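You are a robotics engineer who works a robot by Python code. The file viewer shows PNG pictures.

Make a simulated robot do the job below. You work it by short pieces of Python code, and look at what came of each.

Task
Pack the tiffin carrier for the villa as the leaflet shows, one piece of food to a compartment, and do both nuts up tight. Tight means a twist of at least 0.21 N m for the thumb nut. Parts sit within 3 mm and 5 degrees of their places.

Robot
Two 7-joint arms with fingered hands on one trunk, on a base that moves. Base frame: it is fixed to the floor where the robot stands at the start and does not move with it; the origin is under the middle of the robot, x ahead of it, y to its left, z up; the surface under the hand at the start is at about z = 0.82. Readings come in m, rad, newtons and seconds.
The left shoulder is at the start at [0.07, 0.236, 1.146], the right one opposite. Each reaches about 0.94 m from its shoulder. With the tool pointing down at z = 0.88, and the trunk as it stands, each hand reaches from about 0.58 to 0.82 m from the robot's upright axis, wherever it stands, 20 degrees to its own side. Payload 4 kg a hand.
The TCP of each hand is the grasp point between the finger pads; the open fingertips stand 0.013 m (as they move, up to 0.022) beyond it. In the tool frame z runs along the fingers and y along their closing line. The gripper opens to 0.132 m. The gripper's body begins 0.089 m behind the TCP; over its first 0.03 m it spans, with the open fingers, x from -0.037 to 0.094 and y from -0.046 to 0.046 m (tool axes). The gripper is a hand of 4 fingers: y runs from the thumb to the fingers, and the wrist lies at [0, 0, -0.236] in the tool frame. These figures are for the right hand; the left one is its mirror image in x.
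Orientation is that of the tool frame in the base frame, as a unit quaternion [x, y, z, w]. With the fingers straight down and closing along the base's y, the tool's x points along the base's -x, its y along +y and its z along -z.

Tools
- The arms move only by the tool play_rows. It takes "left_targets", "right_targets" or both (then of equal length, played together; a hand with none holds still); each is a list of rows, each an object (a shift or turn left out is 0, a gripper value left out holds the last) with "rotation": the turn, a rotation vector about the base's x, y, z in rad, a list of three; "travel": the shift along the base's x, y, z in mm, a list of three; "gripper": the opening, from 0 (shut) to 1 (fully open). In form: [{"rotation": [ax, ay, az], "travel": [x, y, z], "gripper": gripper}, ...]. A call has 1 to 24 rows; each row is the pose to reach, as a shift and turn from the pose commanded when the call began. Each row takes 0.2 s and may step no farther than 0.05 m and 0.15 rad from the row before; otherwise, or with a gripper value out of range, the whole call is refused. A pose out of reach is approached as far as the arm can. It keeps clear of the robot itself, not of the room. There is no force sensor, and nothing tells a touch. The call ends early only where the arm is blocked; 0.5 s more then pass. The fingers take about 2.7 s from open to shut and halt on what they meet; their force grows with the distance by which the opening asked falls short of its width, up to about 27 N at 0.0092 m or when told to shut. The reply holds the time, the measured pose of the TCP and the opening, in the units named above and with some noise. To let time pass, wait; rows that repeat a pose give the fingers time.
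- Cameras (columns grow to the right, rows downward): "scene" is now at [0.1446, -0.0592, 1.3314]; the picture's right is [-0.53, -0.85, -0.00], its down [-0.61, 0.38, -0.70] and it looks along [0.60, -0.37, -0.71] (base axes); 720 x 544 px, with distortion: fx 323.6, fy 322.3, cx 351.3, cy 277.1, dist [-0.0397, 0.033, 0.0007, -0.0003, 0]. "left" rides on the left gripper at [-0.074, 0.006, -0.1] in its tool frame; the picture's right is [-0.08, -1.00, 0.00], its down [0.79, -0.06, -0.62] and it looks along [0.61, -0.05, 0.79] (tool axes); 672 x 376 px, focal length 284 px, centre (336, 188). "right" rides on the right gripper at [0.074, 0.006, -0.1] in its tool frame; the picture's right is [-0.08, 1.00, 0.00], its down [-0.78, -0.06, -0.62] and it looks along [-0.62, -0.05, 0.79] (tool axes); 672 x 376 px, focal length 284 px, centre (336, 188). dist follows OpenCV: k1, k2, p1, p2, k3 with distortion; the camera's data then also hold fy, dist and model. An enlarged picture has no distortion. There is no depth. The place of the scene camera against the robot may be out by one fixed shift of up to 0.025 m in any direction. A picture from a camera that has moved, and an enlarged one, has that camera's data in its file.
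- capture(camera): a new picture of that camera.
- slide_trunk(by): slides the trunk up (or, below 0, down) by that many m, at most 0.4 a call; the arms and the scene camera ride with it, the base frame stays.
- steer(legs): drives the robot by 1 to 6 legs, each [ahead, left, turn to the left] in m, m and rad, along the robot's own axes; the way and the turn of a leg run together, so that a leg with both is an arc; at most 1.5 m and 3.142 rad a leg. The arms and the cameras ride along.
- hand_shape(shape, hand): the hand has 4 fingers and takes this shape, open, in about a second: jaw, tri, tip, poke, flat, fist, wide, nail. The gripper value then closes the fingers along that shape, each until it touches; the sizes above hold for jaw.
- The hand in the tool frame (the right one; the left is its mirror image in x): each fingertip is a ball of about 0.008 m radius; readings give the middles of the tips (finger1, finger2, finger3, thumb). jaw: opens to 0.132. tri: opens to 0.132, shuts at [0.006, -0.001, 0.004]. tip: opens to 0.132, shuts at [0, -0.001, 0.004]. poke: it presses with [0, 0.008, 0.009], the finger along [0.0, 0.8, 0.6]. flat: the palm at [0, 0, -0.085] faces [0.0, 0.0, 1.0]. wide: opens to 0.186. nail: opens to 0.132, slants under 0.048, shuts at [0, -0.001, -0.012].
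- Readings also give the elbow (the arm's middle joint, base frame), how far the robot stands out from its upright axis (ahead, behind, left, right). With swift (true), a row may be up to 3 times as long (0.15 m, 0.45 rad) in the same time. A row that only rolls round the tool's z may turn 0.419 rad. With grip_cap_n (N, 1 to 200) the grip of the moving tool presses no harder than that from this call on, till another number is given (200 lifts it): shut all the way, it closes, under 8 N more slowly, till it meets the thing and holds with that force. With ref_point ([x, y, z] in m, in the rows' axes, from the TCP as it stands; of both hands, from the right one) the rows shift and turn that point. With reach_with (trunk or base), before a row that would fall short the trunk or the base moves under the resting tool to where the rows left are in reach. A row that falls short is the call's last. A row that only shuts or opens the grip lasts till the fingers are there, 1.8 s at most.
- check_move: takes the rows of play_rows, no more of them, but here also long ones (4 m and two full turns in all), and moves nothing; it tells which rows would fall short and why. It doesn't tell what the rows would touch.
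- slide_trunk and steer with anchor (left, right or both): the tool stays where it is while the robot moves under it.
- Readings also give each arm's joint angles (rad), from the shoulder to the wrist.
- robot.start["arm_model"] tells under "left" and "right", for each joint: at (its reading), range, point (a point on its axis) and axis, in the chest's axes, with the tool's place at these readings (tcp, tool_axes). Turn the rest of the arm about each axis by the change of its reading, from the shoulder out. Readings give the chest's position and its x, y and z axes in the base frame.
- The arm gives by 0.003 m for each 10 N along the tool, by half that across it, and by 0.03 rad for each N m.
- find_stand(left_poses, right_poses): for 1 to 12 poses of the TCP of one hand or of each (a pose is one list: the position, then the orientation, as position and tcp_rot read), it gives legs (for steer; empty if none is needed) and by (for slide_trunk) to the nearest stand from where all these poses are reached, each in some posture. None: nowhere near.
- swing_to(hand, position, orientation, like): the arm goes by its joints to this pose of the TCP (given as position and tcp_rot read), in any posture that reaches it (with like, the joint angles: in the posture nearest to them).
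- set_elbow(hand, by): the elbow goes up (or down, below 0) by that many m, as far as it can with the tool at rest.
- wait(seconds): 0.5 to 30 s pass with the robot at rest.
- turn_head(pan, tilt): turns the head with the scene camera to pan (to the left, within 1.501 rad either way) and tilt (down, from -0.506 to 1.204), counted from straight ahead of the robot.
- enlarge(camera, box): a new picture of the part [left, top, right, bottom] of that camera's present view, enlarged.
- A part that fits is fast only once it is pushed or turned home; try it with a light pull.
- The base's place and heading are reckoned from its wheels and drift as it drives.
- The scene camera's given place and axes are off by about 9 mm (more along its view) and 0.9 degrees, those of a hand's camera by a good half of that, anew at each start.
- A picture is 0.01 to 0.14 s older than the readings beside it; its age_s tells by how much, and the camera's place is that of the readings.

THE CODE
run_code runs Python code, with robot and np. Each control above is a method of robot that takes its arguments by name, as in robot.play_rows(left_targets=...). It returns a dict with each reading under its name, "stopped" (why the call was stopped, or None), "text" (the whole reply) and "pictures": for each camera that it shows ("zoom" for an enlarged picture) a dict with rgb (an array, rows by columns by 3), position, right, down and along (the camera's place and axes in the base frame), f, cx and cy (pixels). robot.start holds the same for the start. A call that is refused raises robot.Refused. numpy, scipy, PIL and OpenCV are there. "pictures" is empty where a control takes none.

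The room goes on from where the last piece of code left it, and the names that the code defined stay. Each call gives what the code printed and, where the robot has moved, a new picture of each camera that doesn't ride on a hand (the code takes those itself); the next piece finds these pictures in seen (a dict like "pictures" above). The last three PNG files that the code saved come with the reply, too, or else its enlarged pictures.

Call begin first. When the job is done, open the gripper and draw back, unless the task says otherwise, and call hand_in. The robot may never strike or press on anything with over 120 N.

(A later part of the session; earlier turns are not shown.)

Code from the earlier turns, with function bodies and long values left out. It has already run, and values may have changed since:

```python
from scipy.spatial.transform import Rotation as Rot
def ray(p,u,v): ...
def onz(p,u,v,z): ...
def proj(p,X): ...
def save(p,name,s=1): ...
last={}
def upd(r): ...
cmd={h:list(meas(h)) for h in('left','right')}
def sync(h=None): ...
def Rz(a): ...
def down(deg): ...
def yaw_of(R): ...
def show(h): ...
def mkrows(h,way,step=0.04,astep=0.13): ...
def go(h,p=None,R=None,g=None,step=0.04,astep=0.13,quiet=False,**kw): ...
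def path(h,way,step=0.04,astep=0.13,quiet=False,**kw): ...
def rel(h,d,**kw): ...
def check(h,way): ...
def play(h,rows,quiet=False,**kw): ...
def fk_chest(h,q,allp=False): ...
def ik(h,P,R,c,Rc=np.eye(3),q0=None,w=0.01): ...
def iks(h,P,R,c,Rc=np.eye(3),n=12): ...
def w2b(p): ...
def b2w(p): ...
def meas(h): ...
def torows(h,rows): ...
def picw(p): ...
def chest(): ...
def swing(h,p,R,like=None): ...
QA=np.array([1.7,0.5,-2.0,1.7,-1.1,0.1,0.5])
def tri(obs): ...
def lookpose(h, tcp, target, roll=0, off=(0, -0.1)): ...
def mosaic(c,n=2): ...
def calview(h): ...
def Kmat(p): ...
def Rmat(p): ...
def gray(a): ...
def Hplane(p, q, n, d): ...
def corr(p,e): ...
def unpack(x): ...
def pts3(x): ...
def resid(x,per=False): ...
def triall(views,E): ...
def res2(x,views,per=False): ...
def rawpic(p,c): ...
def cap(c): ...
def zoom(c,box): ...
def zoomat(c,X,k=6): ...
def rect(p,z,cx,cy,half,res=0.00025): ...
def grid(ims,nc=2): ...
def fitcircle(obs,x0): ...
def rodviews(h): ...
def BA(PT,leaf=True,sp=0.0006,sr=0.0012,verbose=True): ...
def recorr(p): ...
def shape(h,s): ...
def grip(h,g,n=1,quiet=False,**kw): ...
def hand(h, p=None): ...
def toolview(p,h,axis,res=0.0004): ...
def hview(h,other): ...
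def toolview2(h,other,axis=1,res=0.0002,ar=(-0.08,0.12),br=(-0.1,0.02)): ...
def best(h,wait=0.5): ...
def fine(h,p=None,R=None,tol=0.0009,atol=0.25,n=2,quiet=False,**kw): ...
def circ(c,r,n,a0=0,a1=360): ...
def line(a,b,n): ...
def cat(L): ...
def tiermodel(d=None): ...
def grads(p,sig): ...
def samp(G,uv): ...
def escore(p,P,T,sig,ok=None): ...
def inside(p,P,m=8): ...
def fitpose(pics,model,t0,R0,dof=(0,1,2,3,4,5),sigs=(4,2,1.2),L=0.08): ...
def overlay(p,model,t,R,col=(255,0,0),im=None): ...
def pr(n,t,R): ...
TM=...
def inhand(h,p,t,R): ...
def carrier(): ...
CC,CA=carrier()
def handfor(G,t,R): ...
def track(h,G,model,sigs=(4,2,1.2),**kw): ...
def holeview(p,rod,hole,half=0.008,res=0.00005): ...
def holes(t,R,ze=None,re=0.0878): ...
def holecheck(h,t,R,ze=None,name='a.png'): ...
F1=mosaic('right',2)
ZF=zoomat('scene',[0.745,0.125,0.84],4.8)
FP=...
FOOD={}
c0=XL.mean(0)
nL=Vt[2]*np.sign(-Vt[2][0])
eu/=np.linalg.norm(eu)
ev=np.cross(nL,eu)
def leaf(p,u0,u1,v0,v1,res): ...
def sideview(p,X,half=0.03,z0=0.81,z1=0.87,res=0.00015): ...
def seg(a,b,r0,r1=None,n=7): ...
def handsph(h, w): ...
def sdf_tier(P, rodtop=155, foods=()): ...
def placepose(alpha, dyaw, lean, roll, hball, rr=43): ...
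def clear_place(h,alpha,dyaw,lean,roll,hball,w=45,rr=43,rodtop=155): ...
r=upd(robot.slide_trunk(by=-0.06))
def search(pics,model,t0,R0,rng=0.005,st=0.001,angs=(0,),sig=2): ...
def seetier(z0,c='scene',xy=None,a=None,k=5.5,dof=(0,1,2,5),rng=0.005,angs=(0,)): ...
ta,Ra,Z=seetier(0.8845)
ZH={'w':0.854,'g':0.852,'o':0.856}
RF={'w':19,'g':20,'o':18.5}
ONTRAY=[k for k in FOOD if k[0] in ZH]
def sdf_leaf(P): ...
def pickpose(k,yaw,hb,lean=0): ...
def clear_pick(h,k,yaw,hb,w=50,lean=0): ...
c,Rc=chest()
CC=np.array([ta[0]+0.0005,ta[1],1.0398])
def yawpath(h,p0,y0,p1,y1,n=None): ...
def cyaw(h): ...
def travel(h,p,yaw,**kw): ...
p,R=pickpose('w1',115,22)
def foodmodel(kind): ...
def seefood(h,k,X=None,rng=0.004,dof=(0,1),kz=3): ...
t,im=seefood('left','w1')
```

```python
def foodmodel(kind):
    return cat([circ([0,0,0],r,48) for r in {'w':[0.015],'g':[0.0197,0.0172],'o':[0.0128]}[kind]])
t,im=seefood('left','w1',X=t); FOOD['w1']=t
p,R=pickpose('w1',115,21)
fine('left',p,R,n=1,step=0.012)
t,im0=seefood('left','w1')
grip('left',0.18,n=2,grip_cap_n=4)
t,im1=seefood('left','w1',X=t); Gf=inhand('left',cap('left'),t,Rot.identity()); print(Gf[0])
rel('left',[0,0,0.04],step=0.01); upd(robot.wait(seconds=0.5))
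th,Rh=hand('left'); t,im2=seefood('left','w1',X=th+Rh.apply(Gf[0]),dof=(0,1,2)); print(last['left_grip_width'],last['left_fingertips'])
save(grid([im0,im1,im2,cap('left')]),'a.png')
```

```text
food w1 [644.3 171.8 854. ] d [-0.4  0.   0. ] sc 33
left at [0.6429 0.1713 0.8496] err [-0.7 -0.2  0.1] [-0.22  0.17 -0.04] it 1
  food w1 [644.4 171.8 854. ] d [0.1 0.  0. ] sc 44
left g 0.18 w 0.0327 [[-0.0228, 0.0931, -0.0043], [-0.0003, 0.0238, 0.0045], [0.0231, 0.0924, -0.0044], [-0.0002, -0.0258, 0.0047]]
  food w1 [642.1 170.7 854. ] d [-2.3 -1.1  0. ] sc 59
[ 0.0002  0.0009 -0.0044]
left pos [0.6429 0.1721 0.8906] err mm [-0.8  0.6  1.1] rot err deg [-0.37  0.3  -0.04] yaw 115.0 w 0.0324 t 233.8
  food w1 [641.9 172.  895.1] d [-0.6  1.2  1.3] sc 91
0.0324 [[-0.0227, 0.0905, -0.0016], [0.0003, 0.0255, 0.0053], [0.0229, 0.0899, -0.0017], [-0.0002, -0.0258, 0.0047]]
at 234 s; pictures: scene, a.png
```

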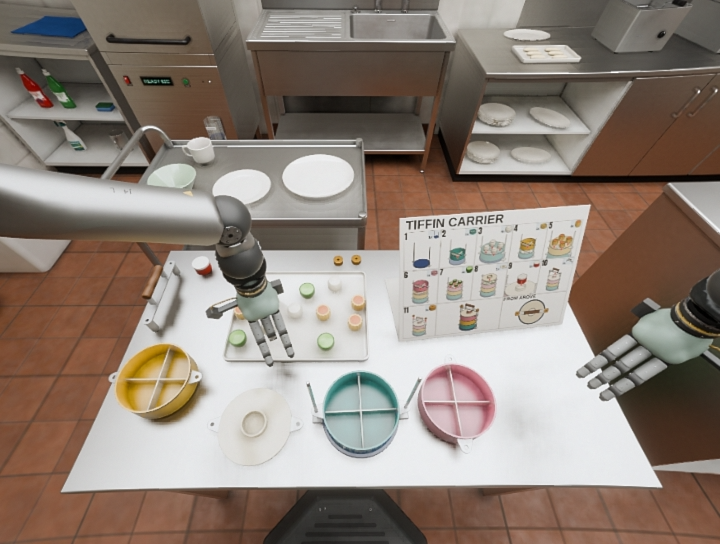

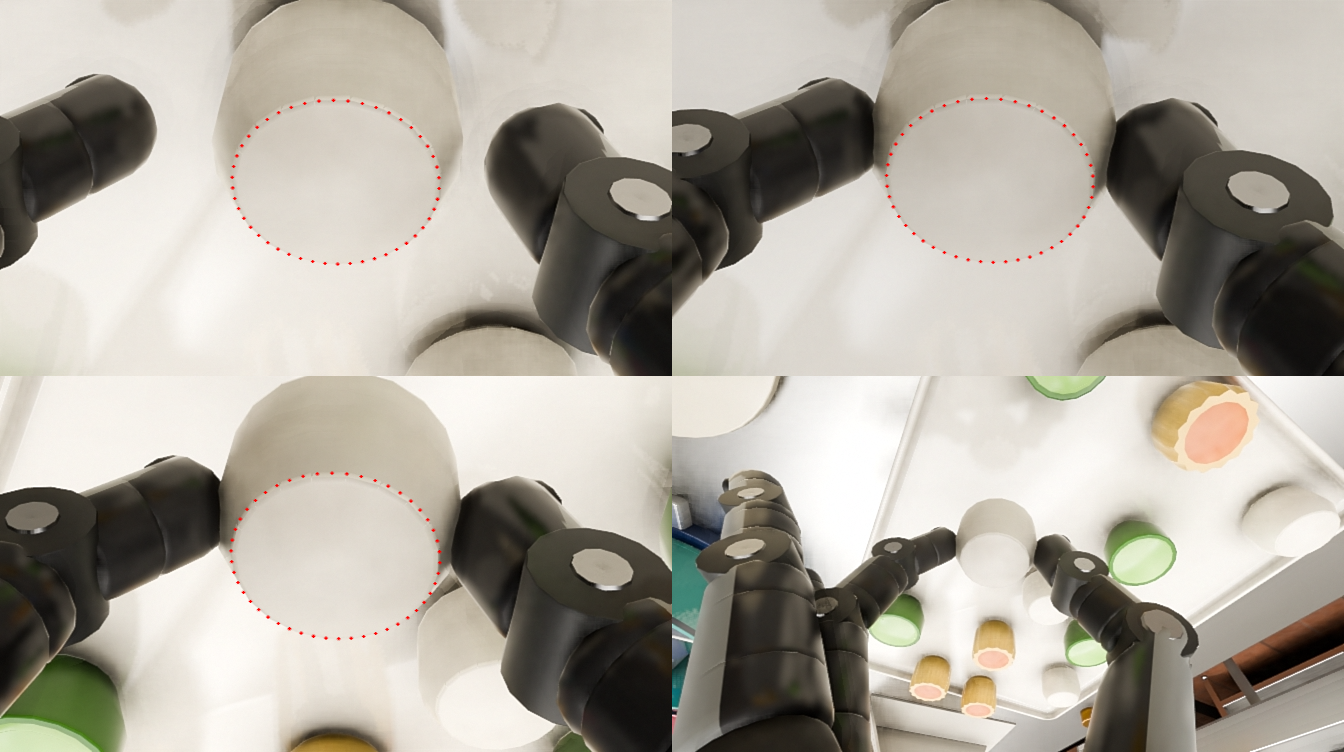

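```python
rel('left',[0,0,-0.037],step=0.012)
print(last['left_fingertips'])
grip('left',0.215,n=4,grip_cap_n=8)
upd(robot.wait(seconds=1.5)); print(last['left_grip_width'],last['left_fingertips'])
th,Rh=hand('left'); t,im2=seefood('left','w1',X=th+Rh.apply(Gf[0]),dof=(0,1,2)); save(im2,'a.png')
```

```text
left pos [0.6431 0.1724 0.8531] err mm [-0.5  0.9  0.6] rot err deg [-0.15 -0.06  0.04] yaw 115.0 w 0.0324 t 235.5
[[-0.0227, 0.0905, -0.0016], [0.0003, 0.0255, 0.0053], [0.0229, 0.0899, -0.0017], [-0.0002, -0.0258, 0.0047]]
left g 0.215 w 0.0317 [[-0.023, 0.082, 0.0021], [-0.0002, 0.0237, 0.0055], [0.0227, 0.083, 0.0018], [0.0004, -0.025, 0.0036]]
0.0317 [[-0.0234, 0.0782, 0.003], [-0.0002, 0.0237, 0.0055], [0.0235, 0.078, 0.0026], [0.0004, -0.025, 0.0036]]
  food w1 [641.8 172.7 859.9] d [-0.6  1.3  1.4] sc 85
at 238 s; pictures: scene, a.png
```

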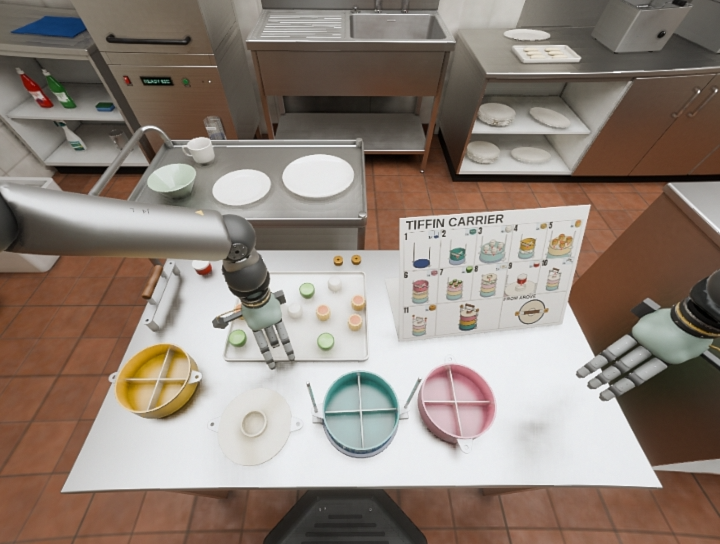

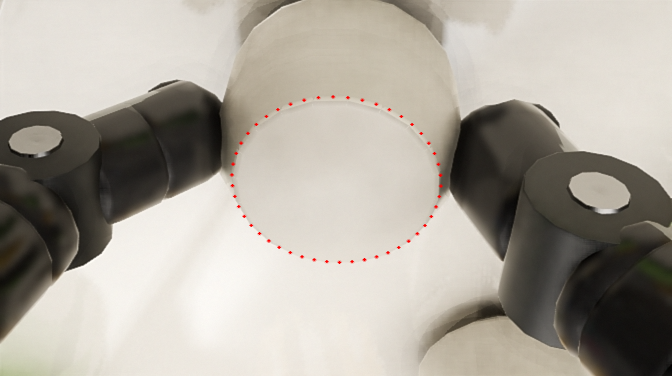

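```python
grip('left',0.18,n=4,grip_cap_n=2)
upd(robot.wait(seconds=2)); print(last['left_grip_width'],last['left_fingertips'])
upd(robot.wait(seconds=2)); print(last['left_grip_width'],last['left_fingertips'])
th,Rh=hand('left'); t,im2=seefood('left','w1',X=th+Rh.apply(Gf[0]),dof=(0,1,2)); save(im2,'a.png')
```

```text
left g 0.18 w 0.032 [[-0.0231, 0.0917, -0.0047], [0.0005, 0.0255, 0.0062], [0.0225, 0.0918, -0.0044], [-0.0006, -0.0269, 0.0038]]
0.032 [[-0.0226, 0.0943, -0.0056], [0.0005, 0.0255, 0.0062], [0.0224, 0.0939, -0.0057], [-0.0006, -0.0269, 0.0038]]
0.032 [[-0.0226, 0.0943, -0.0056], [0.0005, 0.0255, 0.0062], [0.0224, 0.0939, -0.0057], [-0.0006, -0.0269, 0.0038]]
  food w1 [641.7 172.6 859.6] d [-0.7  1.2  1. ] sc 79
at 244 s; pictures: scene, a.png
```

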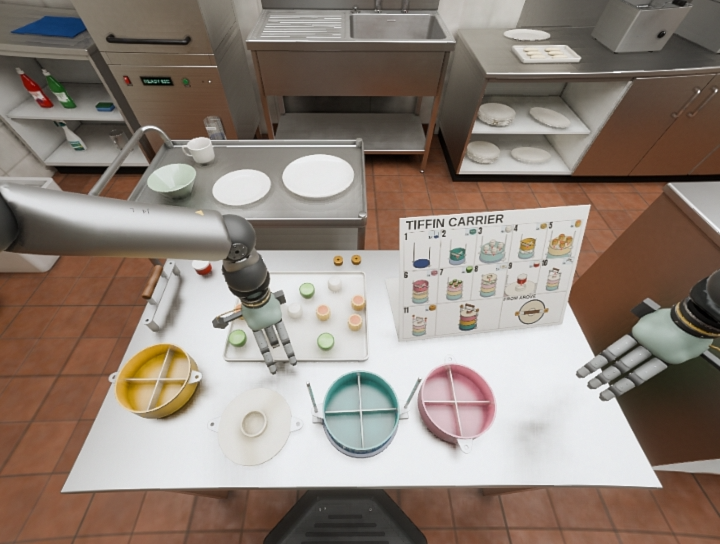

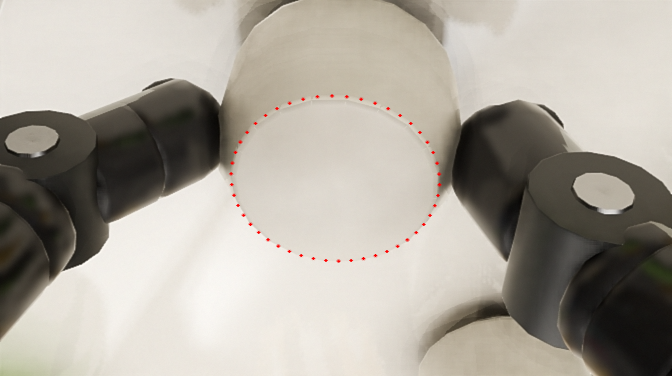

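```python
TIER=[np.array([CC[0],CC[1],0.8848]),Rz(np.radians(92.3))]
def placeW(al,hb,rr=43,dy=0.0):
    t,R,yaw=placepose(al,0,0,0,hb,rr); R=TIER[1]*R
    return TIER[1].apply(t/1000)+TIER[0]-R.apply([0,dy,0]),R
def wrapyaw(h,R):
    lo=-80 if h=='left' else -100
    return (yaw_of(R)-lo)%360+lo
ZSAFE=1.085
def to_hover(h,al):
    p0=cmd[h][0].copy(); p,R=placeW(al,29); pin,_=placeW(al,29,rr=30); y=wrapyaw(h,R)
    way=[([p0[0],p0[1],0.93],None)]
    mid=np.array([min(p0[0],0.62),max(p0[1],0.08),ZSAFE])
    way+=[(mid,None)]+yawpath(h,mid,cyaw(h),[pin[0],pin[1],ZSAFE],y)
    t=check(h,way); assert 'every row' in t,t
    path(h,way,step=0.025,astep=0.12,quiet=True)
    fine(h,[pin[0],pin[1],ZSAFE-0.01],R,n=1,tol=0.002,atol=0.6,quiet=True)
    path(h,[([pin[0],pin[1],TIER[0][2]+0.045],R),([p[0],p[1],TIER[0][2]+0.035],R)],step=0.02,quiet=True)
    upd(robot.wait(seconds=0.5))
    M=mosaic(h,2); t,Rt=search([M],TM,TIER[0],TIER[1],0.003,sig=3); t,Rt,sc=fitpose([M],TM,t,Rt,dof=(0,1,2,5),sigs=(2,1.2)); pr('tier sc %.0f'%sc,t,Rt)
    th,Rh=hand(h,M); print('  hand',np.round((th-cmd[h][0])*1000,1),last[h+'_grip_width'],last[h+'_fingertips'])
    return M,t,Rt
M,t,Rt=to_hover('left',45)
save(overlay(M,TM,t,Rt),'a.png'); save(zoomat('scene',[CC[0],CC[1],0.95],3.5),'b.png',1.3)
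```

```text
tier sc 1629 [460.5  -33.05 885.19] rotvec deg [ 0.    0.   92.11]
  hand [-0.3 -0.1  1.7] 0.032 [[-0.0226, 0.0943, -0.0056], [0.0005, 0.0255, 0.0062], [0.0224, 0.0939, -0.0057], [-0.0006, -0.0269, 0.0038]]
at 254 s; pictures: scene, a.png, b.png
```

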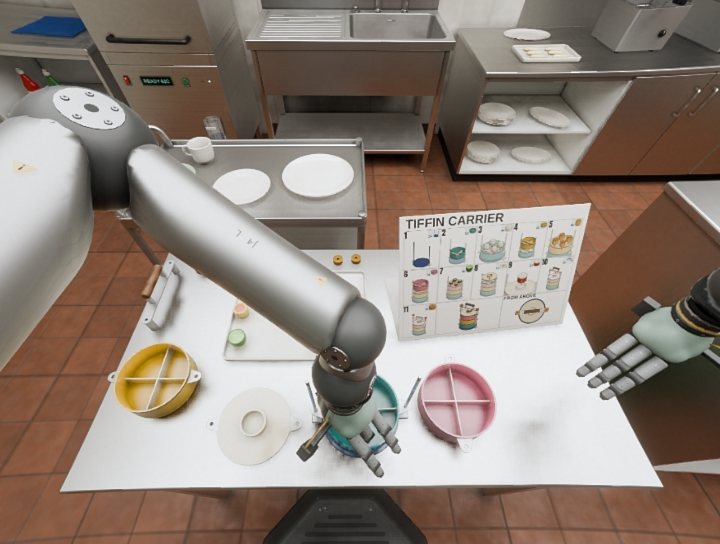

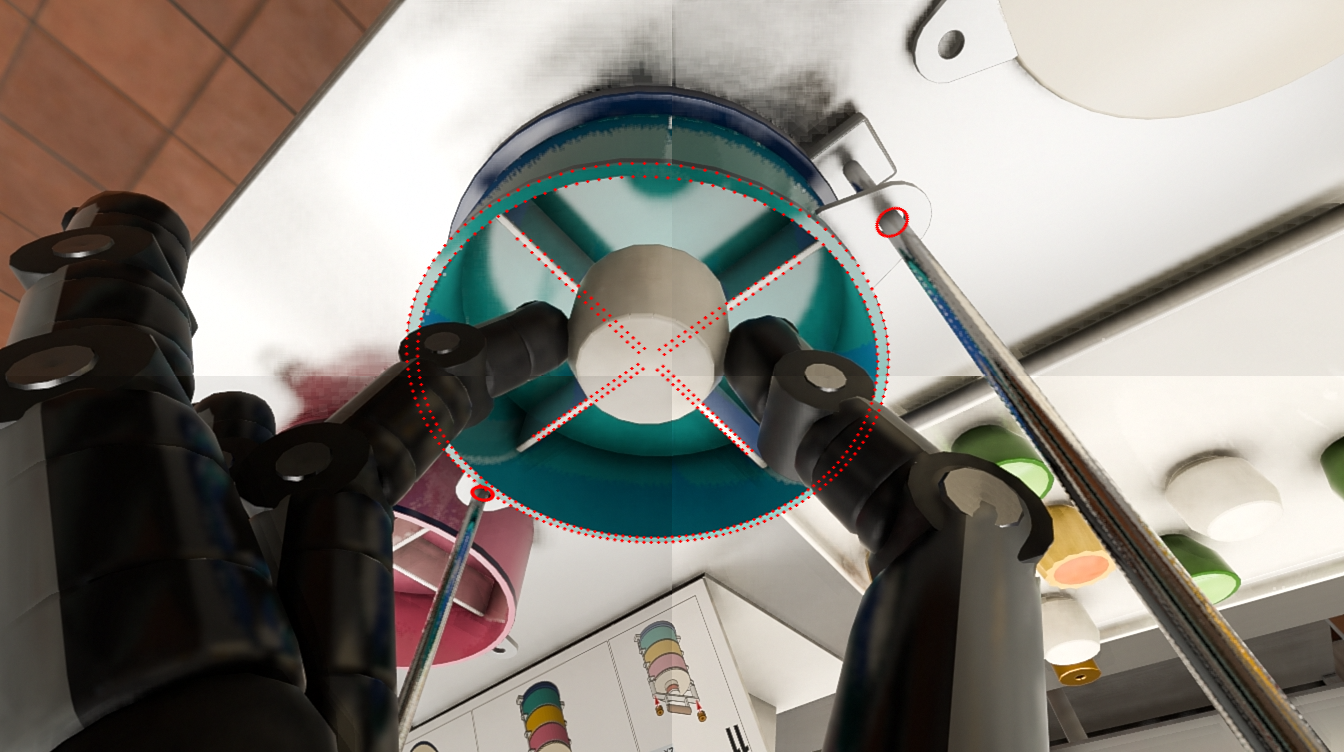

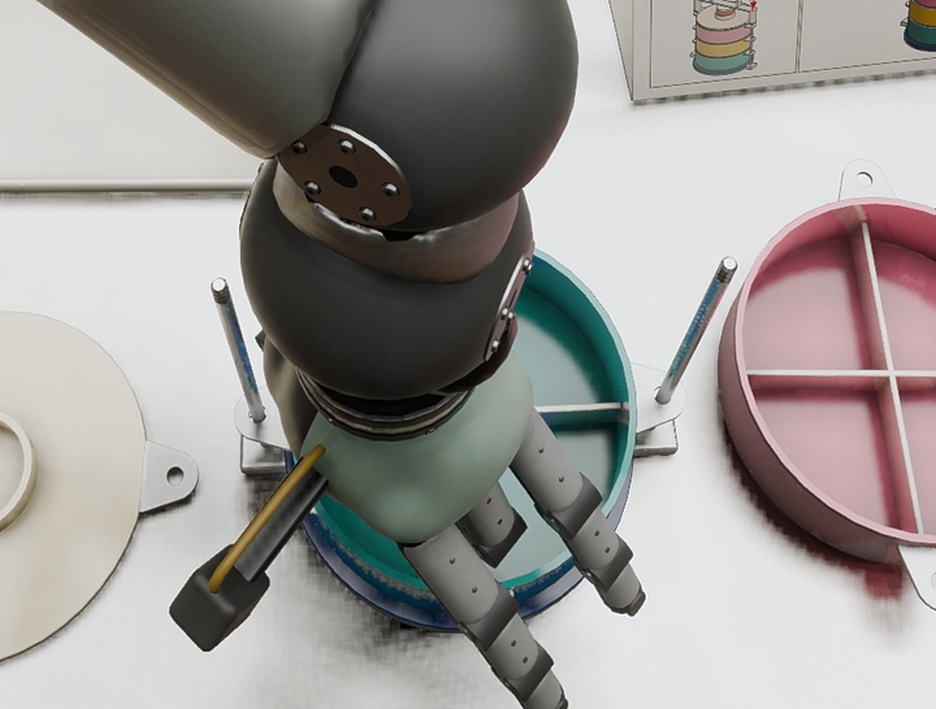

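```python
for hb in(22,24,26,28): print(hb,np.round(clear_place('left',45,0,0,0,hb,w=35),1),np.round(clear_place('left',45,0,0,0,hb,w=40),1))
p,R=placeW(45,40,dy=0.0008); fine('left',p,R,n=1,step=0.01); print(last['left_fingertips'])
for hb in(30,26):
    p,R=placeW(45,hb,dy=0.0008); go('left',p,R,step=0.004,quiet=True); t,_=best('left'); print(hb,np.round((t-p)*1000,1),last['left_grip_width'],last['left_fingertips'])
M=mosaic('left',2); save(M,'a.png')
```

```text
22 [-0.7 -3.9 -1.4  7.4  7.8] [-1.9 -4.8 -2.7  6.9  6.8]
24 [ 0.  -2.6 -0.6  7.4  8.6] [-1.  -3.8 -2.1  6.9  7.4]
26 [ 0.4 -1.4  0.3  7.4  9.4] [-0.9 -2.5 -1.3  6.9  8.2]
28 [ 0.8 -0.1  1.   7.4 10.3] [-0.5 -1.3 -0.5  6.9  9.1]
left at [ 0.4299 -0.0057  0.8791] err [ 0.3 -1.6 -0.2] [ 0.15 -0.02 -0.26] it 1
[[-0.0226, 0.0943, -0.0056], [0.0005, 0.0255, 0.0062], [0.0224, 0.0939, -0.0057], [-0.0006, -0.0269, 0.0038]]
30 [ 1.8 -1.6  0.9] 0.032 [[-0.0226, 0.0943, -0.0056], [0.0005, 0.0255, 0.0062], [0.0224, 0.0939, -0.0057], [-0.0006, -0.0269, 0.0038]]
26 [ 1.9 -1.3 -0.6] 0.0319 [[-0.0226, 0.0943, -0.0056], [0.0005, 0.0255, 0.0062], [0.0224, 0.0939, -0.0057], [-0.0006, -0.0269, 0.0038]]
at 259 s; pictures: scene, a.png
```

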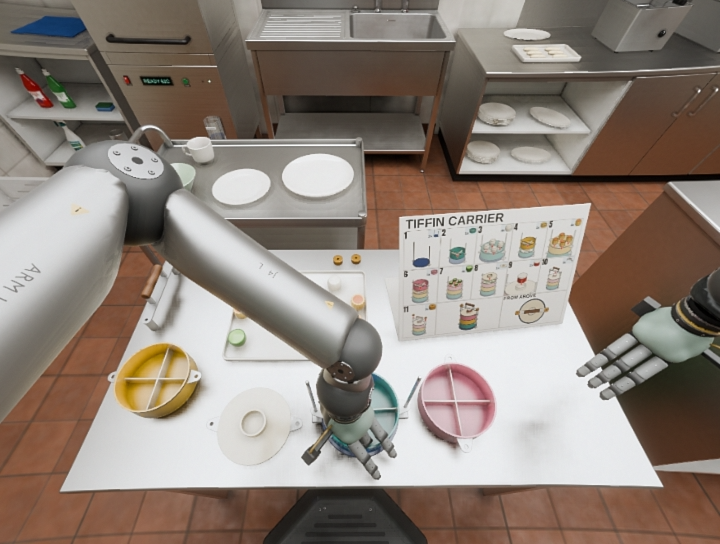

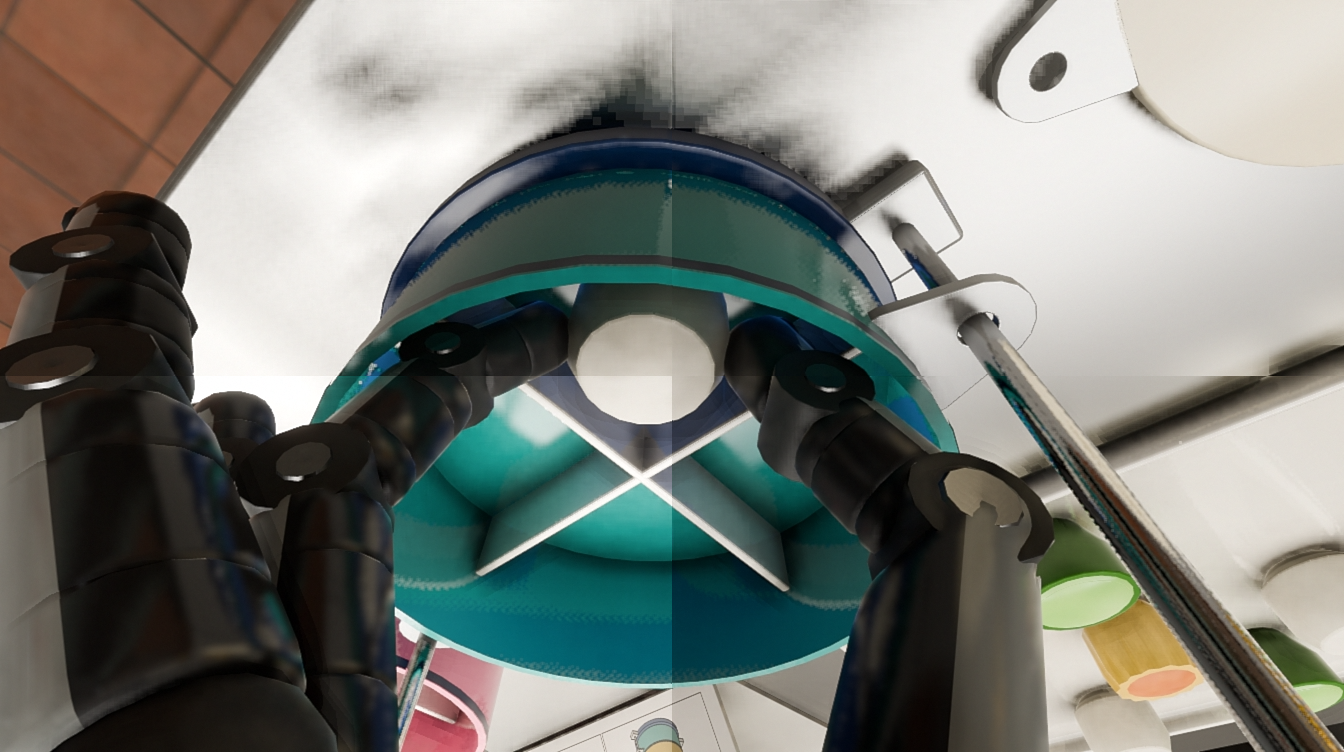

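```python
rel('left',[-0.0015,0.0012,-0.001],quiet=True); t,_=best('left'); print(np.round((t-p)*1000,1))
grip('left',41/132,n=2)
def leave(h,al):
    p,R=cmd[h]; pin,_=placeW(al,29,rr=32)
    path(h,[(p+[0,0,0.035],R)],step=0.006,quiet=True)
    upd(robot.wait(seconds=0.5)); M=mosaic(h,2)
    path(h,[([pin[0],pin[1],cmd[h][0][2]+0.02],R),([pin[0],pin[1],ZSAFE],R)],step=0.03,quiet=True)
    return M
M=leave('left',45)
def foodintier(M,kind,al,show=True):
    t,Rt,sc=fitpose([M],TM,*search([M],TM,TIER[0],TIER[1],0.002,sig=3),dof=(0,1,2,5),sigs=(2,1.2)); pr('tier sc %.0f'%sc,t,Rt)
    loc=np.array([0.043*np.cos(np.radians(al)),0.043*np.sin(np.radians(al)),-0.050+ZH[kind]-0.824]); X=t+Rt.apply(loc); md=foodmodel(kind)
    tf,Rf=search([M],md,X,Rot.identity(),0.007,0.0007,sig=2); tf,Rf,sc=fitpose([M],md,tf,Rf,dof=(0,1),sigs=(2,1.2))
    e=Rt.inv().apply(tf-X); er=Rz(-np.radians(al)).apply(e); print('  food off (radial,tangential) mm',np.round(er[:2]*1000,1),'sc %.0f'%sc)
    return overlay(M,md,tf,Rf,(255,0,255),overlay(M,TM,t,Rt))
save(foodintier(M,'w',45),'a.png'); ONTRAY.remove('w1')
```

```text
[-1.1 -1.5 -1.8]
left g 0.3106060606060606 w 0.0401 [[-0.0232, 0.0945, -0.0059], [0.0001, 0.0287, 0.005], [0.0238, 0.0937, -0.0062], [-0.0001, -0.028, 0.0035]]
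tier sc 1904 [460.96 -34.1  885.67] rotvec deg [ 0.    0.   91.91]
  food off (radial,tangential) mm [-2.4  1. ] sc 160
at 266 s; pictures: scene, a.png
```

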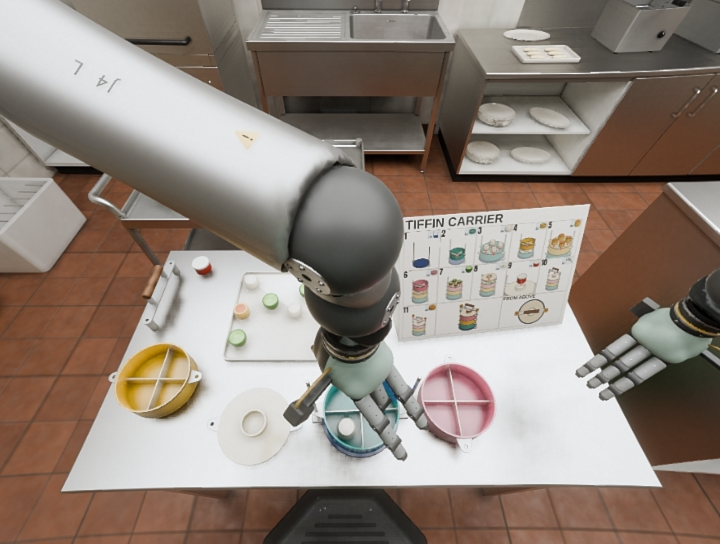

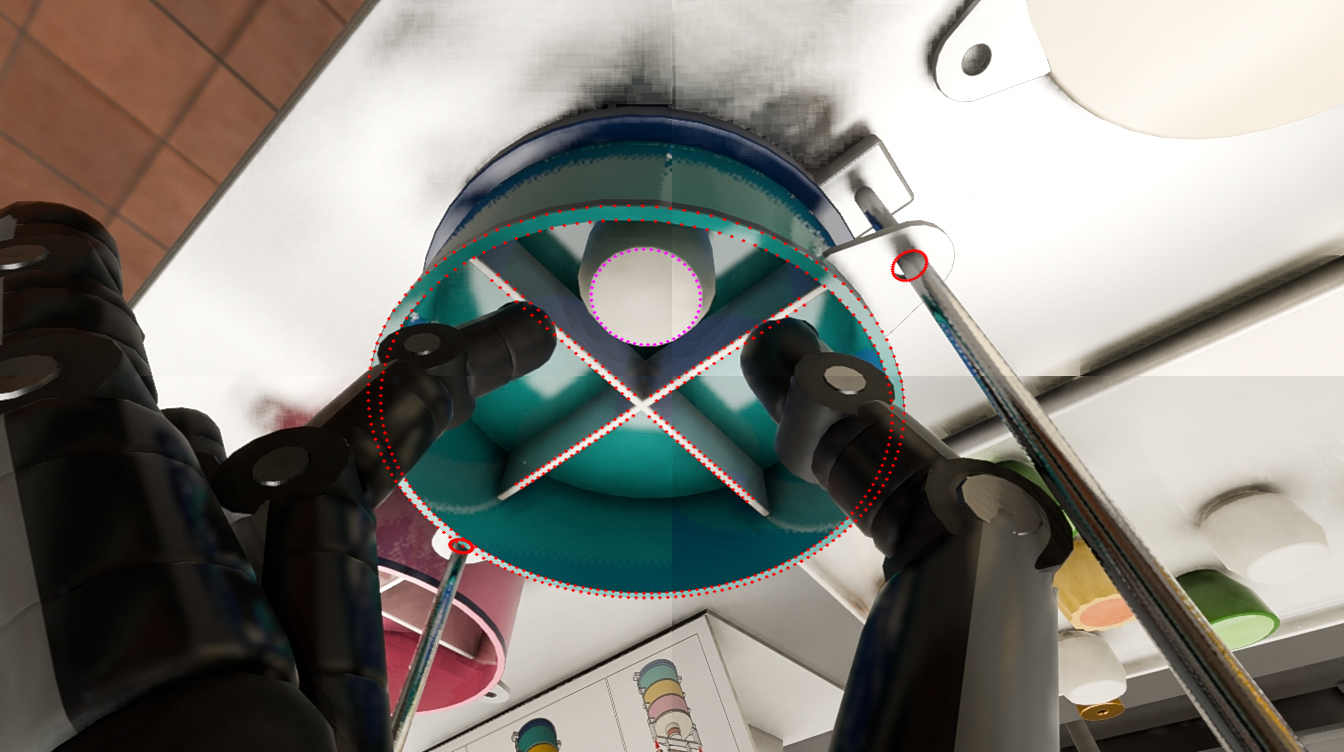

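```python
_handsph=handsph
def handsph(h,w,droop=False):
    S=_handsph(h,w)
    if droop:
        a=np.radians(6); i=slice(42,84); y=S[i,1]-31; z=S[i,2]+89
        S[i,1]=31+y*np.cos(a)-z*np.sin(a); S[i,2]=-89+y*np.sin(a)+z*np.cos(a)
    return S
print(handsph('left',35,True)[42])
def clear_pick(h,k,yaw,hb,w=48,lean=0):
    t,R=pickpose(k,yaw,hb,lean); S=np.r_[handsph(h,w),handsph(h,36,True)]; P=R.apply(S[:,:3])+t*1000; m=[(sdf_leaf(P)-S[:,3]).min()]
    for j in ONTRAY:
        if j==k: continue
        F=FOOD[j]*1000; d=np.hypot(np.maximum(np.hypot(P[:,0]-F[0],P[:,1]-F[1])-RF[j[0]],0),np.maximum(P[:,2]-F[2],0)); m.append((d-S[:,3]).min())
    return min(m)
for k in('w2','w3','w4'):
    print(k,' '.join('%d:%.0f'%(y,clear_pick('left',k,y,21)) for y in range(-70,261,10)))
travel('left',[0.6,0.25,ZSAFE],115)
ta,Ra,Z=seetier(0.8848)
md=foodmodel('w'); X=ta+Ra.apply([0.043*0.7071,0.043*0.7071,-0.02])
tf,Rf=search([Z],md,X,Rot.identity(),0.005,0.0007,sig=2); tf,Rf,sc=fitpose([Z],md,tf,Rf,dof=(0,1),sigs=(2,1.2)); print(Rz(-np.pi/4).apply(Ra.inv().apply(tf-X))*1000)
im=overlay(Z,md,tf,Rf)
for zf,col in((-0.050,(255,0,0)),(-0.047,(255,255,0))): im=overlay(Z,circ([0,0,zf],0.0716,90),ta,Ra,col,im)
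save(im,'a.png',1.6)
```

```text
[-23.      92.4633  -4.1103   8.5   ]
w2 -70:15 -60:11 -50:3 -40:-2 -30:-1 -20:-2 -10:-2 0:-1 10:4 20:6 30:13 40:7 50:2 60:-0 70:-1 80:1 90:5 100:10 110:-2 120:-7 130:1 140:-4 150:-6 160:-5 170:-3 180:-3 190:-5 200:-2 210:-1 220:4 230:-1 240:-4 250:-5 260:-3
w3 -70:24 -60:19 -50:17 -40:17 -30:19 -20:10 -10:0 0:-6 10:-5 20:-1 30:-6 40:-4 50:-8 60:-8 70:-8 80:-8 90:-8 100:-7 110:-7 120:-8 130:-8 140:-8 150:-8 160:-8 170:4 180:11 190:8 200:8 210:9 220:13 230:18 240:24 250:23 260:23
w4 -70:25 -60:22 -50:20 -40:20 -30:22 -20:26 -10:32 0:38 10:44 20:44 30:32 40:18 50:5 60:-8 70:-8 80:-8 90:-8 100:-8 110:-8 120:-7 130:-7 140:-7 150:-7 160:-7 170:6 180:20 190:24 200:35 210:47 220:40 230:33 240:28 250:24 260:21
left pos [0.5977 0.2491 1.0864] err mm [-2.3 -0.9  1.4] rot err deg [ 0.21 -0.1  -0.04] yaw 115.0 w 0.0418 t 267.9
tier(scene) sc 2122 [460.28 -34.58 886.61] rotvec deg [ 0.    0.   92.01]
[-0.0977  0.2393  0.    ]
at 268 s; pictures: scene, a.png
```

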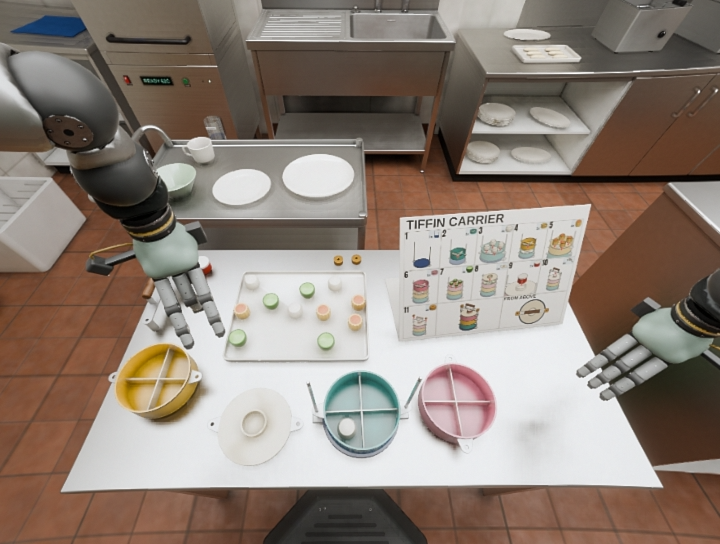

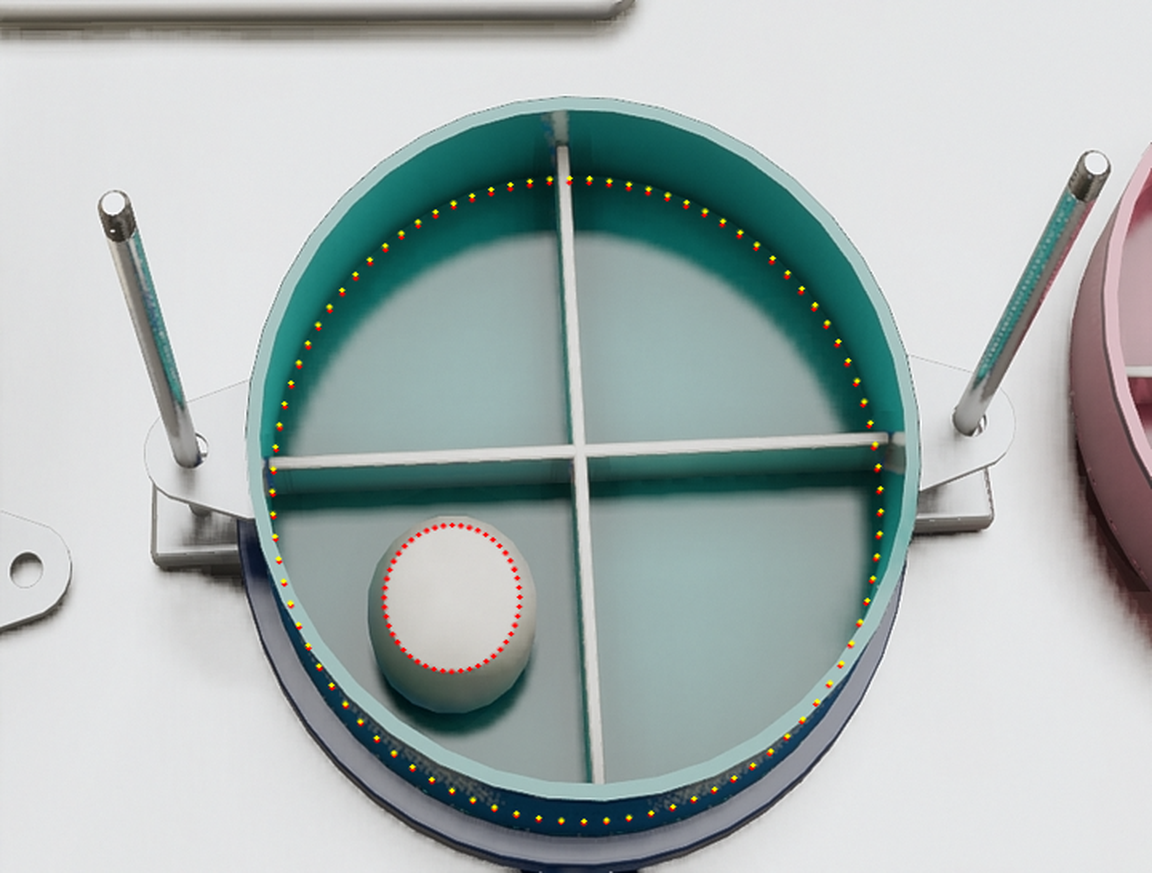

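```python
HB={'w':21,'g':23,'o':23}; WOPEN={'w':48,'g':50,'o':48}
def pick(h,k,yaw,lean=0,zap=1.0):
    kind=k[0]; grip(h,WOPEN[kind]/132,quiet=True)
    p,R=pickpose(k,yaw,HB[kind],lean); p0=cmd[h][0].copy()
    mid=np.array([min(p[0],0.64),max(p[1],0.1),max(p0[2],zap)])
    way=yawpath(h,p0,cyaw(h),mid,yaw)+[(p+[0,0,0.09],R),(p+[0,0,0.035],R)]
    t=check(h,way+[(p,R)]); assert 'every row' in t,t
    path(h,way,step=0.035,quiet=True); upd(robot.wait(seconds=0.5))
    t,im0=seefood(h,k,rng=0.005); assert np.linalg.norm(t-FOOD[k])<0.006; FOOD[k]=t
    cmd[h]=list(best(h,0))
    p,R=pickpose(k,yaw,HB[kind],lean); fine(h,p,R,n=1,step=0.012,tol=0.0013,atol=0.6)
    t,im1=seefood(h,k,rng=0.003); g0=inhand(h,cap(h),t,Rot.identity())[0]; print('  before close, food in tool',np.round(g0*1000,1))
    if abs(g0[0])>0.0015 and not lean:
        rel(h,cmd[h][1].apply([g0[0],0,0]),quiet=True)
    grip(h,0.18,n=2,grip_cap_n=2)
    t,im2=seefood(h,k,X=t); g=inhand(h,cap(h),t,Rot.identity())[0]
    rel(h,[0,0,0.04],step=0.008,quiet=True); upd(robot.wait(seconds=0.5))
    th,Rh=hand(h); t,im3=seefood(h,k,X=th+Rh.apply(g),rng=0.003); g=inhand(h,cap(h),t,Rot.identity())[0]; print('  food in tool',np.round(g*1000,1),'w',last[h+'_grip_width'])
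    save(grid([im0,im1,im2,im3]),'a.png',0.75)
    assert last[h+'_grip_width']>0.029
    ONTRAY.remove(k); return g
def foodintier(M,kind,al,refit=True):
    if refit: t,Rt,sc=fitpose([M],TM,*search([M],TM,TIER[0],TIER[1],0.002,sig=3),dof=(0,1,2,5),sigs=(2,1.2)); pr('tier sc %.0f'%sc,t,Rt)
    loc=np.array([0.043*np.cos(np.radians(al)),0.043*np.sin(np.radians(al)),-0.047+ZH[kind]-0.824]); X=t+Rt.apply(loc); md=foodmodel(kind)
    tf,Rf=search([M],md,X,Rot.identity(),0.007,0.0007,sig=2); tf,Rf,sc=fitpose([M],md,tf,Rf,dof=(0,1),sigs=(2,1.2))
    e=Rt.inv().apply(tf-X); er=Rz(-np.radians(al)).apply(e); print('  food off (radial,tangential) mm',np.round(er[:2]*1000,1),'sc %.0f'%sc)
    return overlay(M,md,tf,Rf,(255,0,255),overlay(M,TM,t,Rt))
def place(h,kind,al,g):
    M,t,Rt=to_hover(h,al); assert np.linalg.norm(t-TIER[0])<0.004 and last[h+'_grip_width']>0.029
    TIER[0][:2]=(TIER[0][:2]+t[:2])/2
    hb=HB[kind]+5.5
    def pp(hb):
        p,R=placeW(al,hb,dy=0.5*(g[1]+0.0007)); return p-R.apply([0.7*g[0],0,0]),R
    cmd[h]=list(best(h,0))
    fine(h,*pp(hb+10),n=1,step=0.01,tol=0.0012,atol=0.6,quiet=True)
    # relative check against the tier itself
    M=mosaic(h,2); t,Rt,sc=fitpose([M],TM,*search([M],TM,TIER[0],TIER[1],0.002,sig=3),dof=(0,1,2,5),sigs=(2,1.2))
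    th,Rh=hand(h,M); e=(th-t)-(pp(hb+10)[0]-TIER[0]); print('  rel err',np.round(e*1000,1),'sc %.0f'%sc)
    if sc<1200 or np.linalg.norm(e)>0.004: e=e*0
    rel(h,np.array([0,0,-0.010])-e,step=0.004,quiet=True); upd(robot.wait(seconds=0.5))
    print('  ',last[h+'_fingertips'])
    grip(h,{'w':41,'g':44,'o':41}[kind]/132,n=2)
    M=leave(h,al); save(foodintier(M,kind,al),'b.png',0.75)
TIER[0][:2]=[0.4607,-0.0343]; TIER[1]=Rz(np.radians(92.0))
g=pick('left','w2',30)
```

```text
food w2 [709.  124.9 854. ] d [3.8 0.1 0. ] sc 33
left at [0.7084 0.1255 0.8492] err [-0.3 -0.  -0.3] [ 0.04 -0.07 -0.1 ] it 0
  food w2 [710.  123.9 854. ] d [ 0.9 -1.1  0. ] sc 66
  before close, food in tool [-0.5 -1.6 -4.9]
left g 0.18 w 0.0342 [[-0.0231, 0.0962, -0.008], [0.0, 0.0253, 0.0047], [0.0229, 0.0961, -0.0069], [0.0002, -0.026, 0.0042]]
  food w2 [708.6 126.1 854. ] d [-1.4  2.2  0. ] sc 81
  food w2 [708.4 127.6 894.3] d [0.1 0.1 0. ] sc 92
  food in tool [-0.6  1.1 -4.9] w 0.0337
at 278 s; pictures: scene, a.png
```

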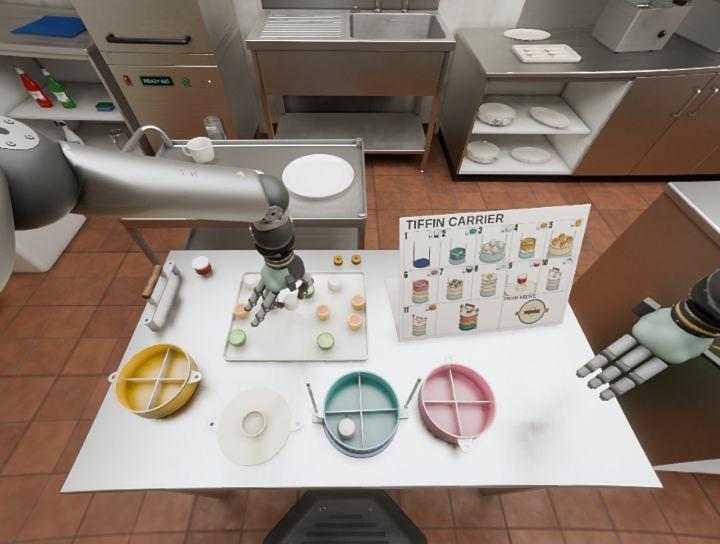

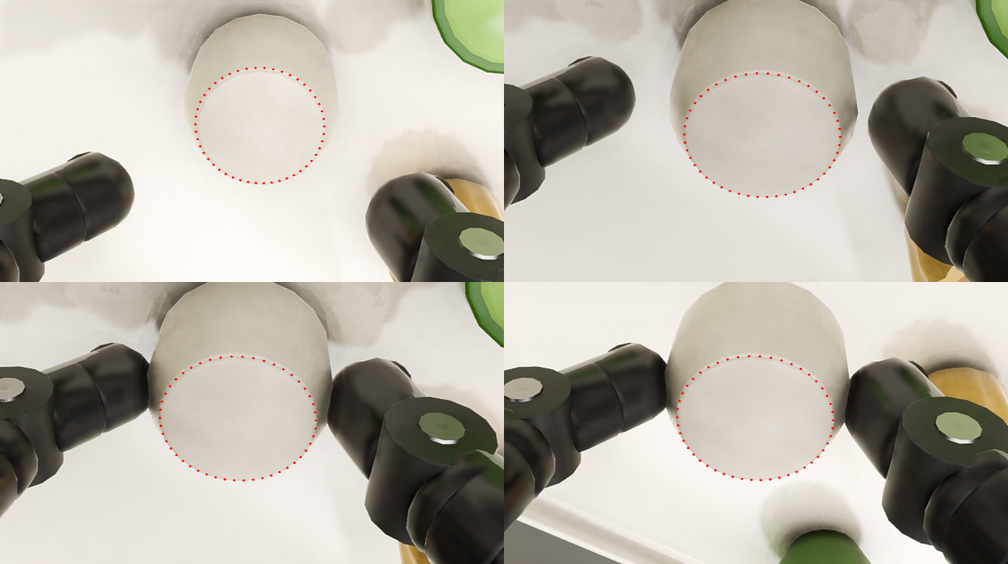

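```python
place('left','w',135,g)
g=pick('left','w4',0)
```

```text
tier sc 1138 [462.83 -34.19 885.71] rotvec deg [ 0.    0.   92.01]
  hand [-0.8  0.4  0.4] 0.0336 [[-0.0234, 0.0953, -0.0056], [0.0, 0.0253, 0.0047], [0.0227, 0.095, -0.0063], [0.0002, -0.026, 0.0042]]
  rel err [-0.3 -0.1  0.1] sc 1083
   [[-0.0234, 0.0953, -0.0056], [0.0, 0.0253, 0.0047], [0.0227, 0.095, -0.0063], [0.0002, -0.026, 0.0042]]
left g 0.3106060606060606 w 0.041 [[-0.0229, 0.0951, -0.005], [0.0, 0.0265, 0.0043], [0.0223, 0.0961, -0.0051], [0.0009, -0.0288, 0.0033]]
tier sc 1132 [462.99 -32.91 885.23] rotvec deg [ 0.    0.   92.11]
  food off (radial,tangential) mm [ 1.2 -1. ] sc 157
  food w4 [797.  246.7 854. ] d [ 3.4 -3.3  0. ] sc 43
left at [0.7957 0.2472 0.8494] err [-1.3 -0.2 -0.1] [ 0.03 -0.    0.01] it 1
  food w4 [798.  247.7 854. ] d [1. 1. 0.] sc 56
  before close, food in tool [-2.4  1.1 -4.9]
left g 0.18 w 0.0343 [[-0.0227, 0.0992, -0.0082], [-0.0003, 0.0254, 0.0041], [0.023, 0.0989, -0.0089], [-0.0002, -0.0272, 0.0034]]
  food w4 [797.1 246.3 854. ] d [-1.  -1.4  0. ] sc 71
  food w4 [798.1 248.4 894.8] d [-0.1  0.3  0. ] sc 101
  food in tool [ 0.1  0.9 -4. ] w 0.0337
at 309 s; pictures: scene, b.png, a.png
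```

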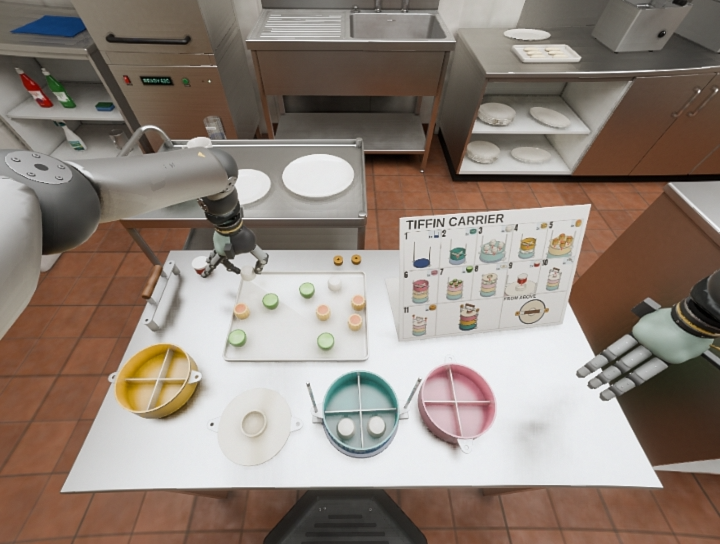

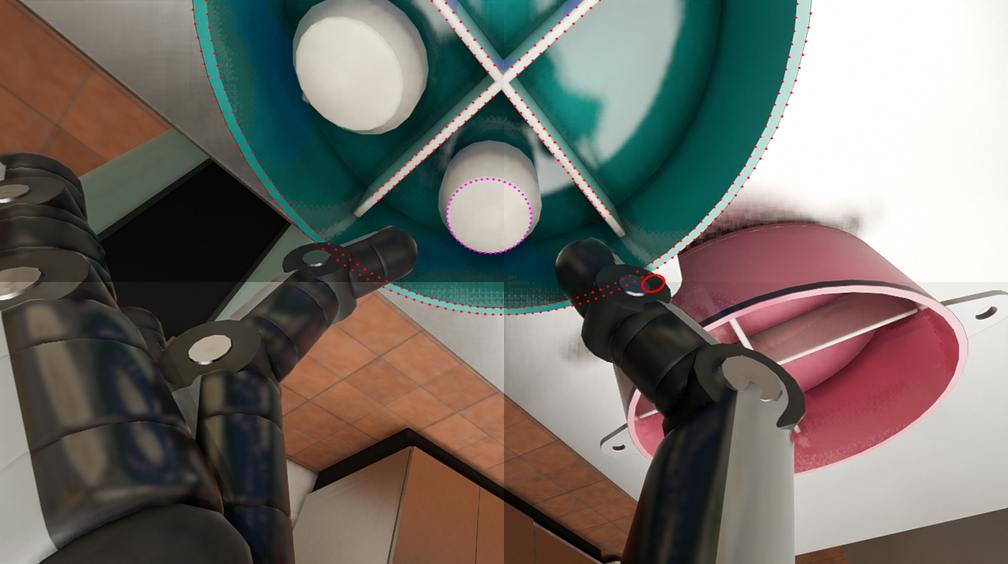

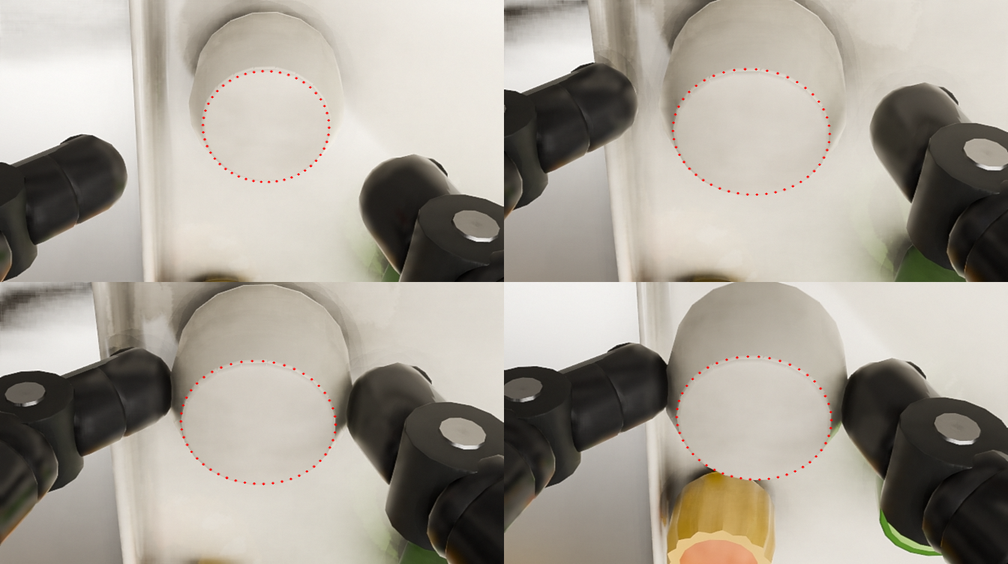

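```python
import inspect
def place(h,kind,al,g):
    M,t,Rt=to_hover(h,al); assert np.linalg.norm(t-TIER[0])<0.0045 and last[h+'_grip_width']>0.029
    TIER[0][:2]=(TIER[0][:2]+t[:2])/2
    hb=HB[kind]+5.5
    def pp(hb):
        p,R=placeW(al,hb,dy=0.5*(g[1]+0.0007)); return p-R.apply([0.7*g[0],0,0]),R
    cmd[h]=list(best(h,0))
    fine(h,*pp(hb+10),n=1,step=0.01,tol=0.0012,atol=0.6,quiet=True)
    M=mosaic(h,2); t,Rt,sc=fitpose([M],TM,*search([M],TM,TIER[0],TIER[1],0.002,sig=3),dof=(0,1,2,5),sigs=(2,1.2))
    th,Rh=hand(h,M); e=(th-t)-(pp(hb+10)[0]-TIER[0]); print('  rel err',np.round(e*1000,1),'sc %.0f'%sc)
    if sc<800 or np.linalg.norm(e)>0.004: e=e*0
    rel(h,np.array([0,0,-0.010])-e,step=0.004,quiet=True); upd(robot.wait(seconds=0.5))
    print('  ',last[h+'_fingertips'])
    grip(h,{'w':41,'g':44,'o':41}[kind]/132,n=2)
    M=leave(h,al); save(foodintier(M,kind,al),'b.png',0.75)
place('left','w',225,g)
c,Rc=chest()
for dz in(0,-0.05,-0.1,-0.15):
  for yaw in(-50,240):
    q,e,mg=ik('left',pickpose('w3',yaw,21)[0],down(yaw),c+[0,0,dz],Rc,q0=np.r_[QA[:6],np.radians(yaw-110)],w=0.03); print(dz,yaw,'%.3f %.2f'%(e,mg),np.round(q,2))
```

```text
tier sc 1496 [463.68 -34.85 885.46] rotvec deg [ 0.    0.   92.15]
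  hand [-2.1 -0.8 -0.3] 0.0337 [[-0.0227, 0.0992, -0.0082], [-0.0003, 0.0254, 0.0041], [0.023, 0.0989, -0.0089], [-0.0004, -0.0269, 0.0043]]
  rel err [-1.1 -0.2  0.2] sc 1638
   [[-0.0227, 0.0992, -0.0082], [-0.0003, 0.0254, 0.0041], [0.023, 0.0989, -0.0089], [-0.0004, -0.0269, 0.0043]]
left g 0.3106060606060606 w 0.0395 [[-0.023, 0.1013, -0.0119], [-0.0005, 0.0286, 0.0052], [0.0226, 0.1005, -0.0111], [0.0001, -0.0298, 0.0039]]
tier sc 1827 [462.89 -34.35 884.33] rotvec deg [ 0.    0.   92.07]
  food off (radial,tangential) mm [-0.6  0.7] sc 191
0 -50 0.057 0.00 [ 1.33 -0.29 -2.57  0.35 -0.86  0.7  -2.97]
0 240 0.059 0.00 [ 1.33 -0.29 -2.57  0.34 -0.86  0.7   2.09]
-0.05 -50 0.003 0.00 [ 1.52 -0.24 -2.57  0.61 -0.82  0.71 -2.85]
-0.05 240 0.004 0.09 [ 1.46 -0.25 -2.47  0.49 -0.95  0.67  2.06]
-0.1 -50 0.002 0.06 [ 1.65 -0.19 -2.5   0.77 -0.86  0.69 -2.83]
-0.1 240 0.003 0.21 [ 1.56 -0.19 -2.29  0.58 -1.11  0.57  1.96]
-0.15 -50 0.002 0.09 [ 1.77 -0.16 -2.47  0.86 -0.89  0.72 -2.82]
-0.15 240 0.002 0.25 [ 1.66 -0.15 -2.23  0.69 -1.17  0.57  1.98]
at 330 s; pictures: scene, b.png
```

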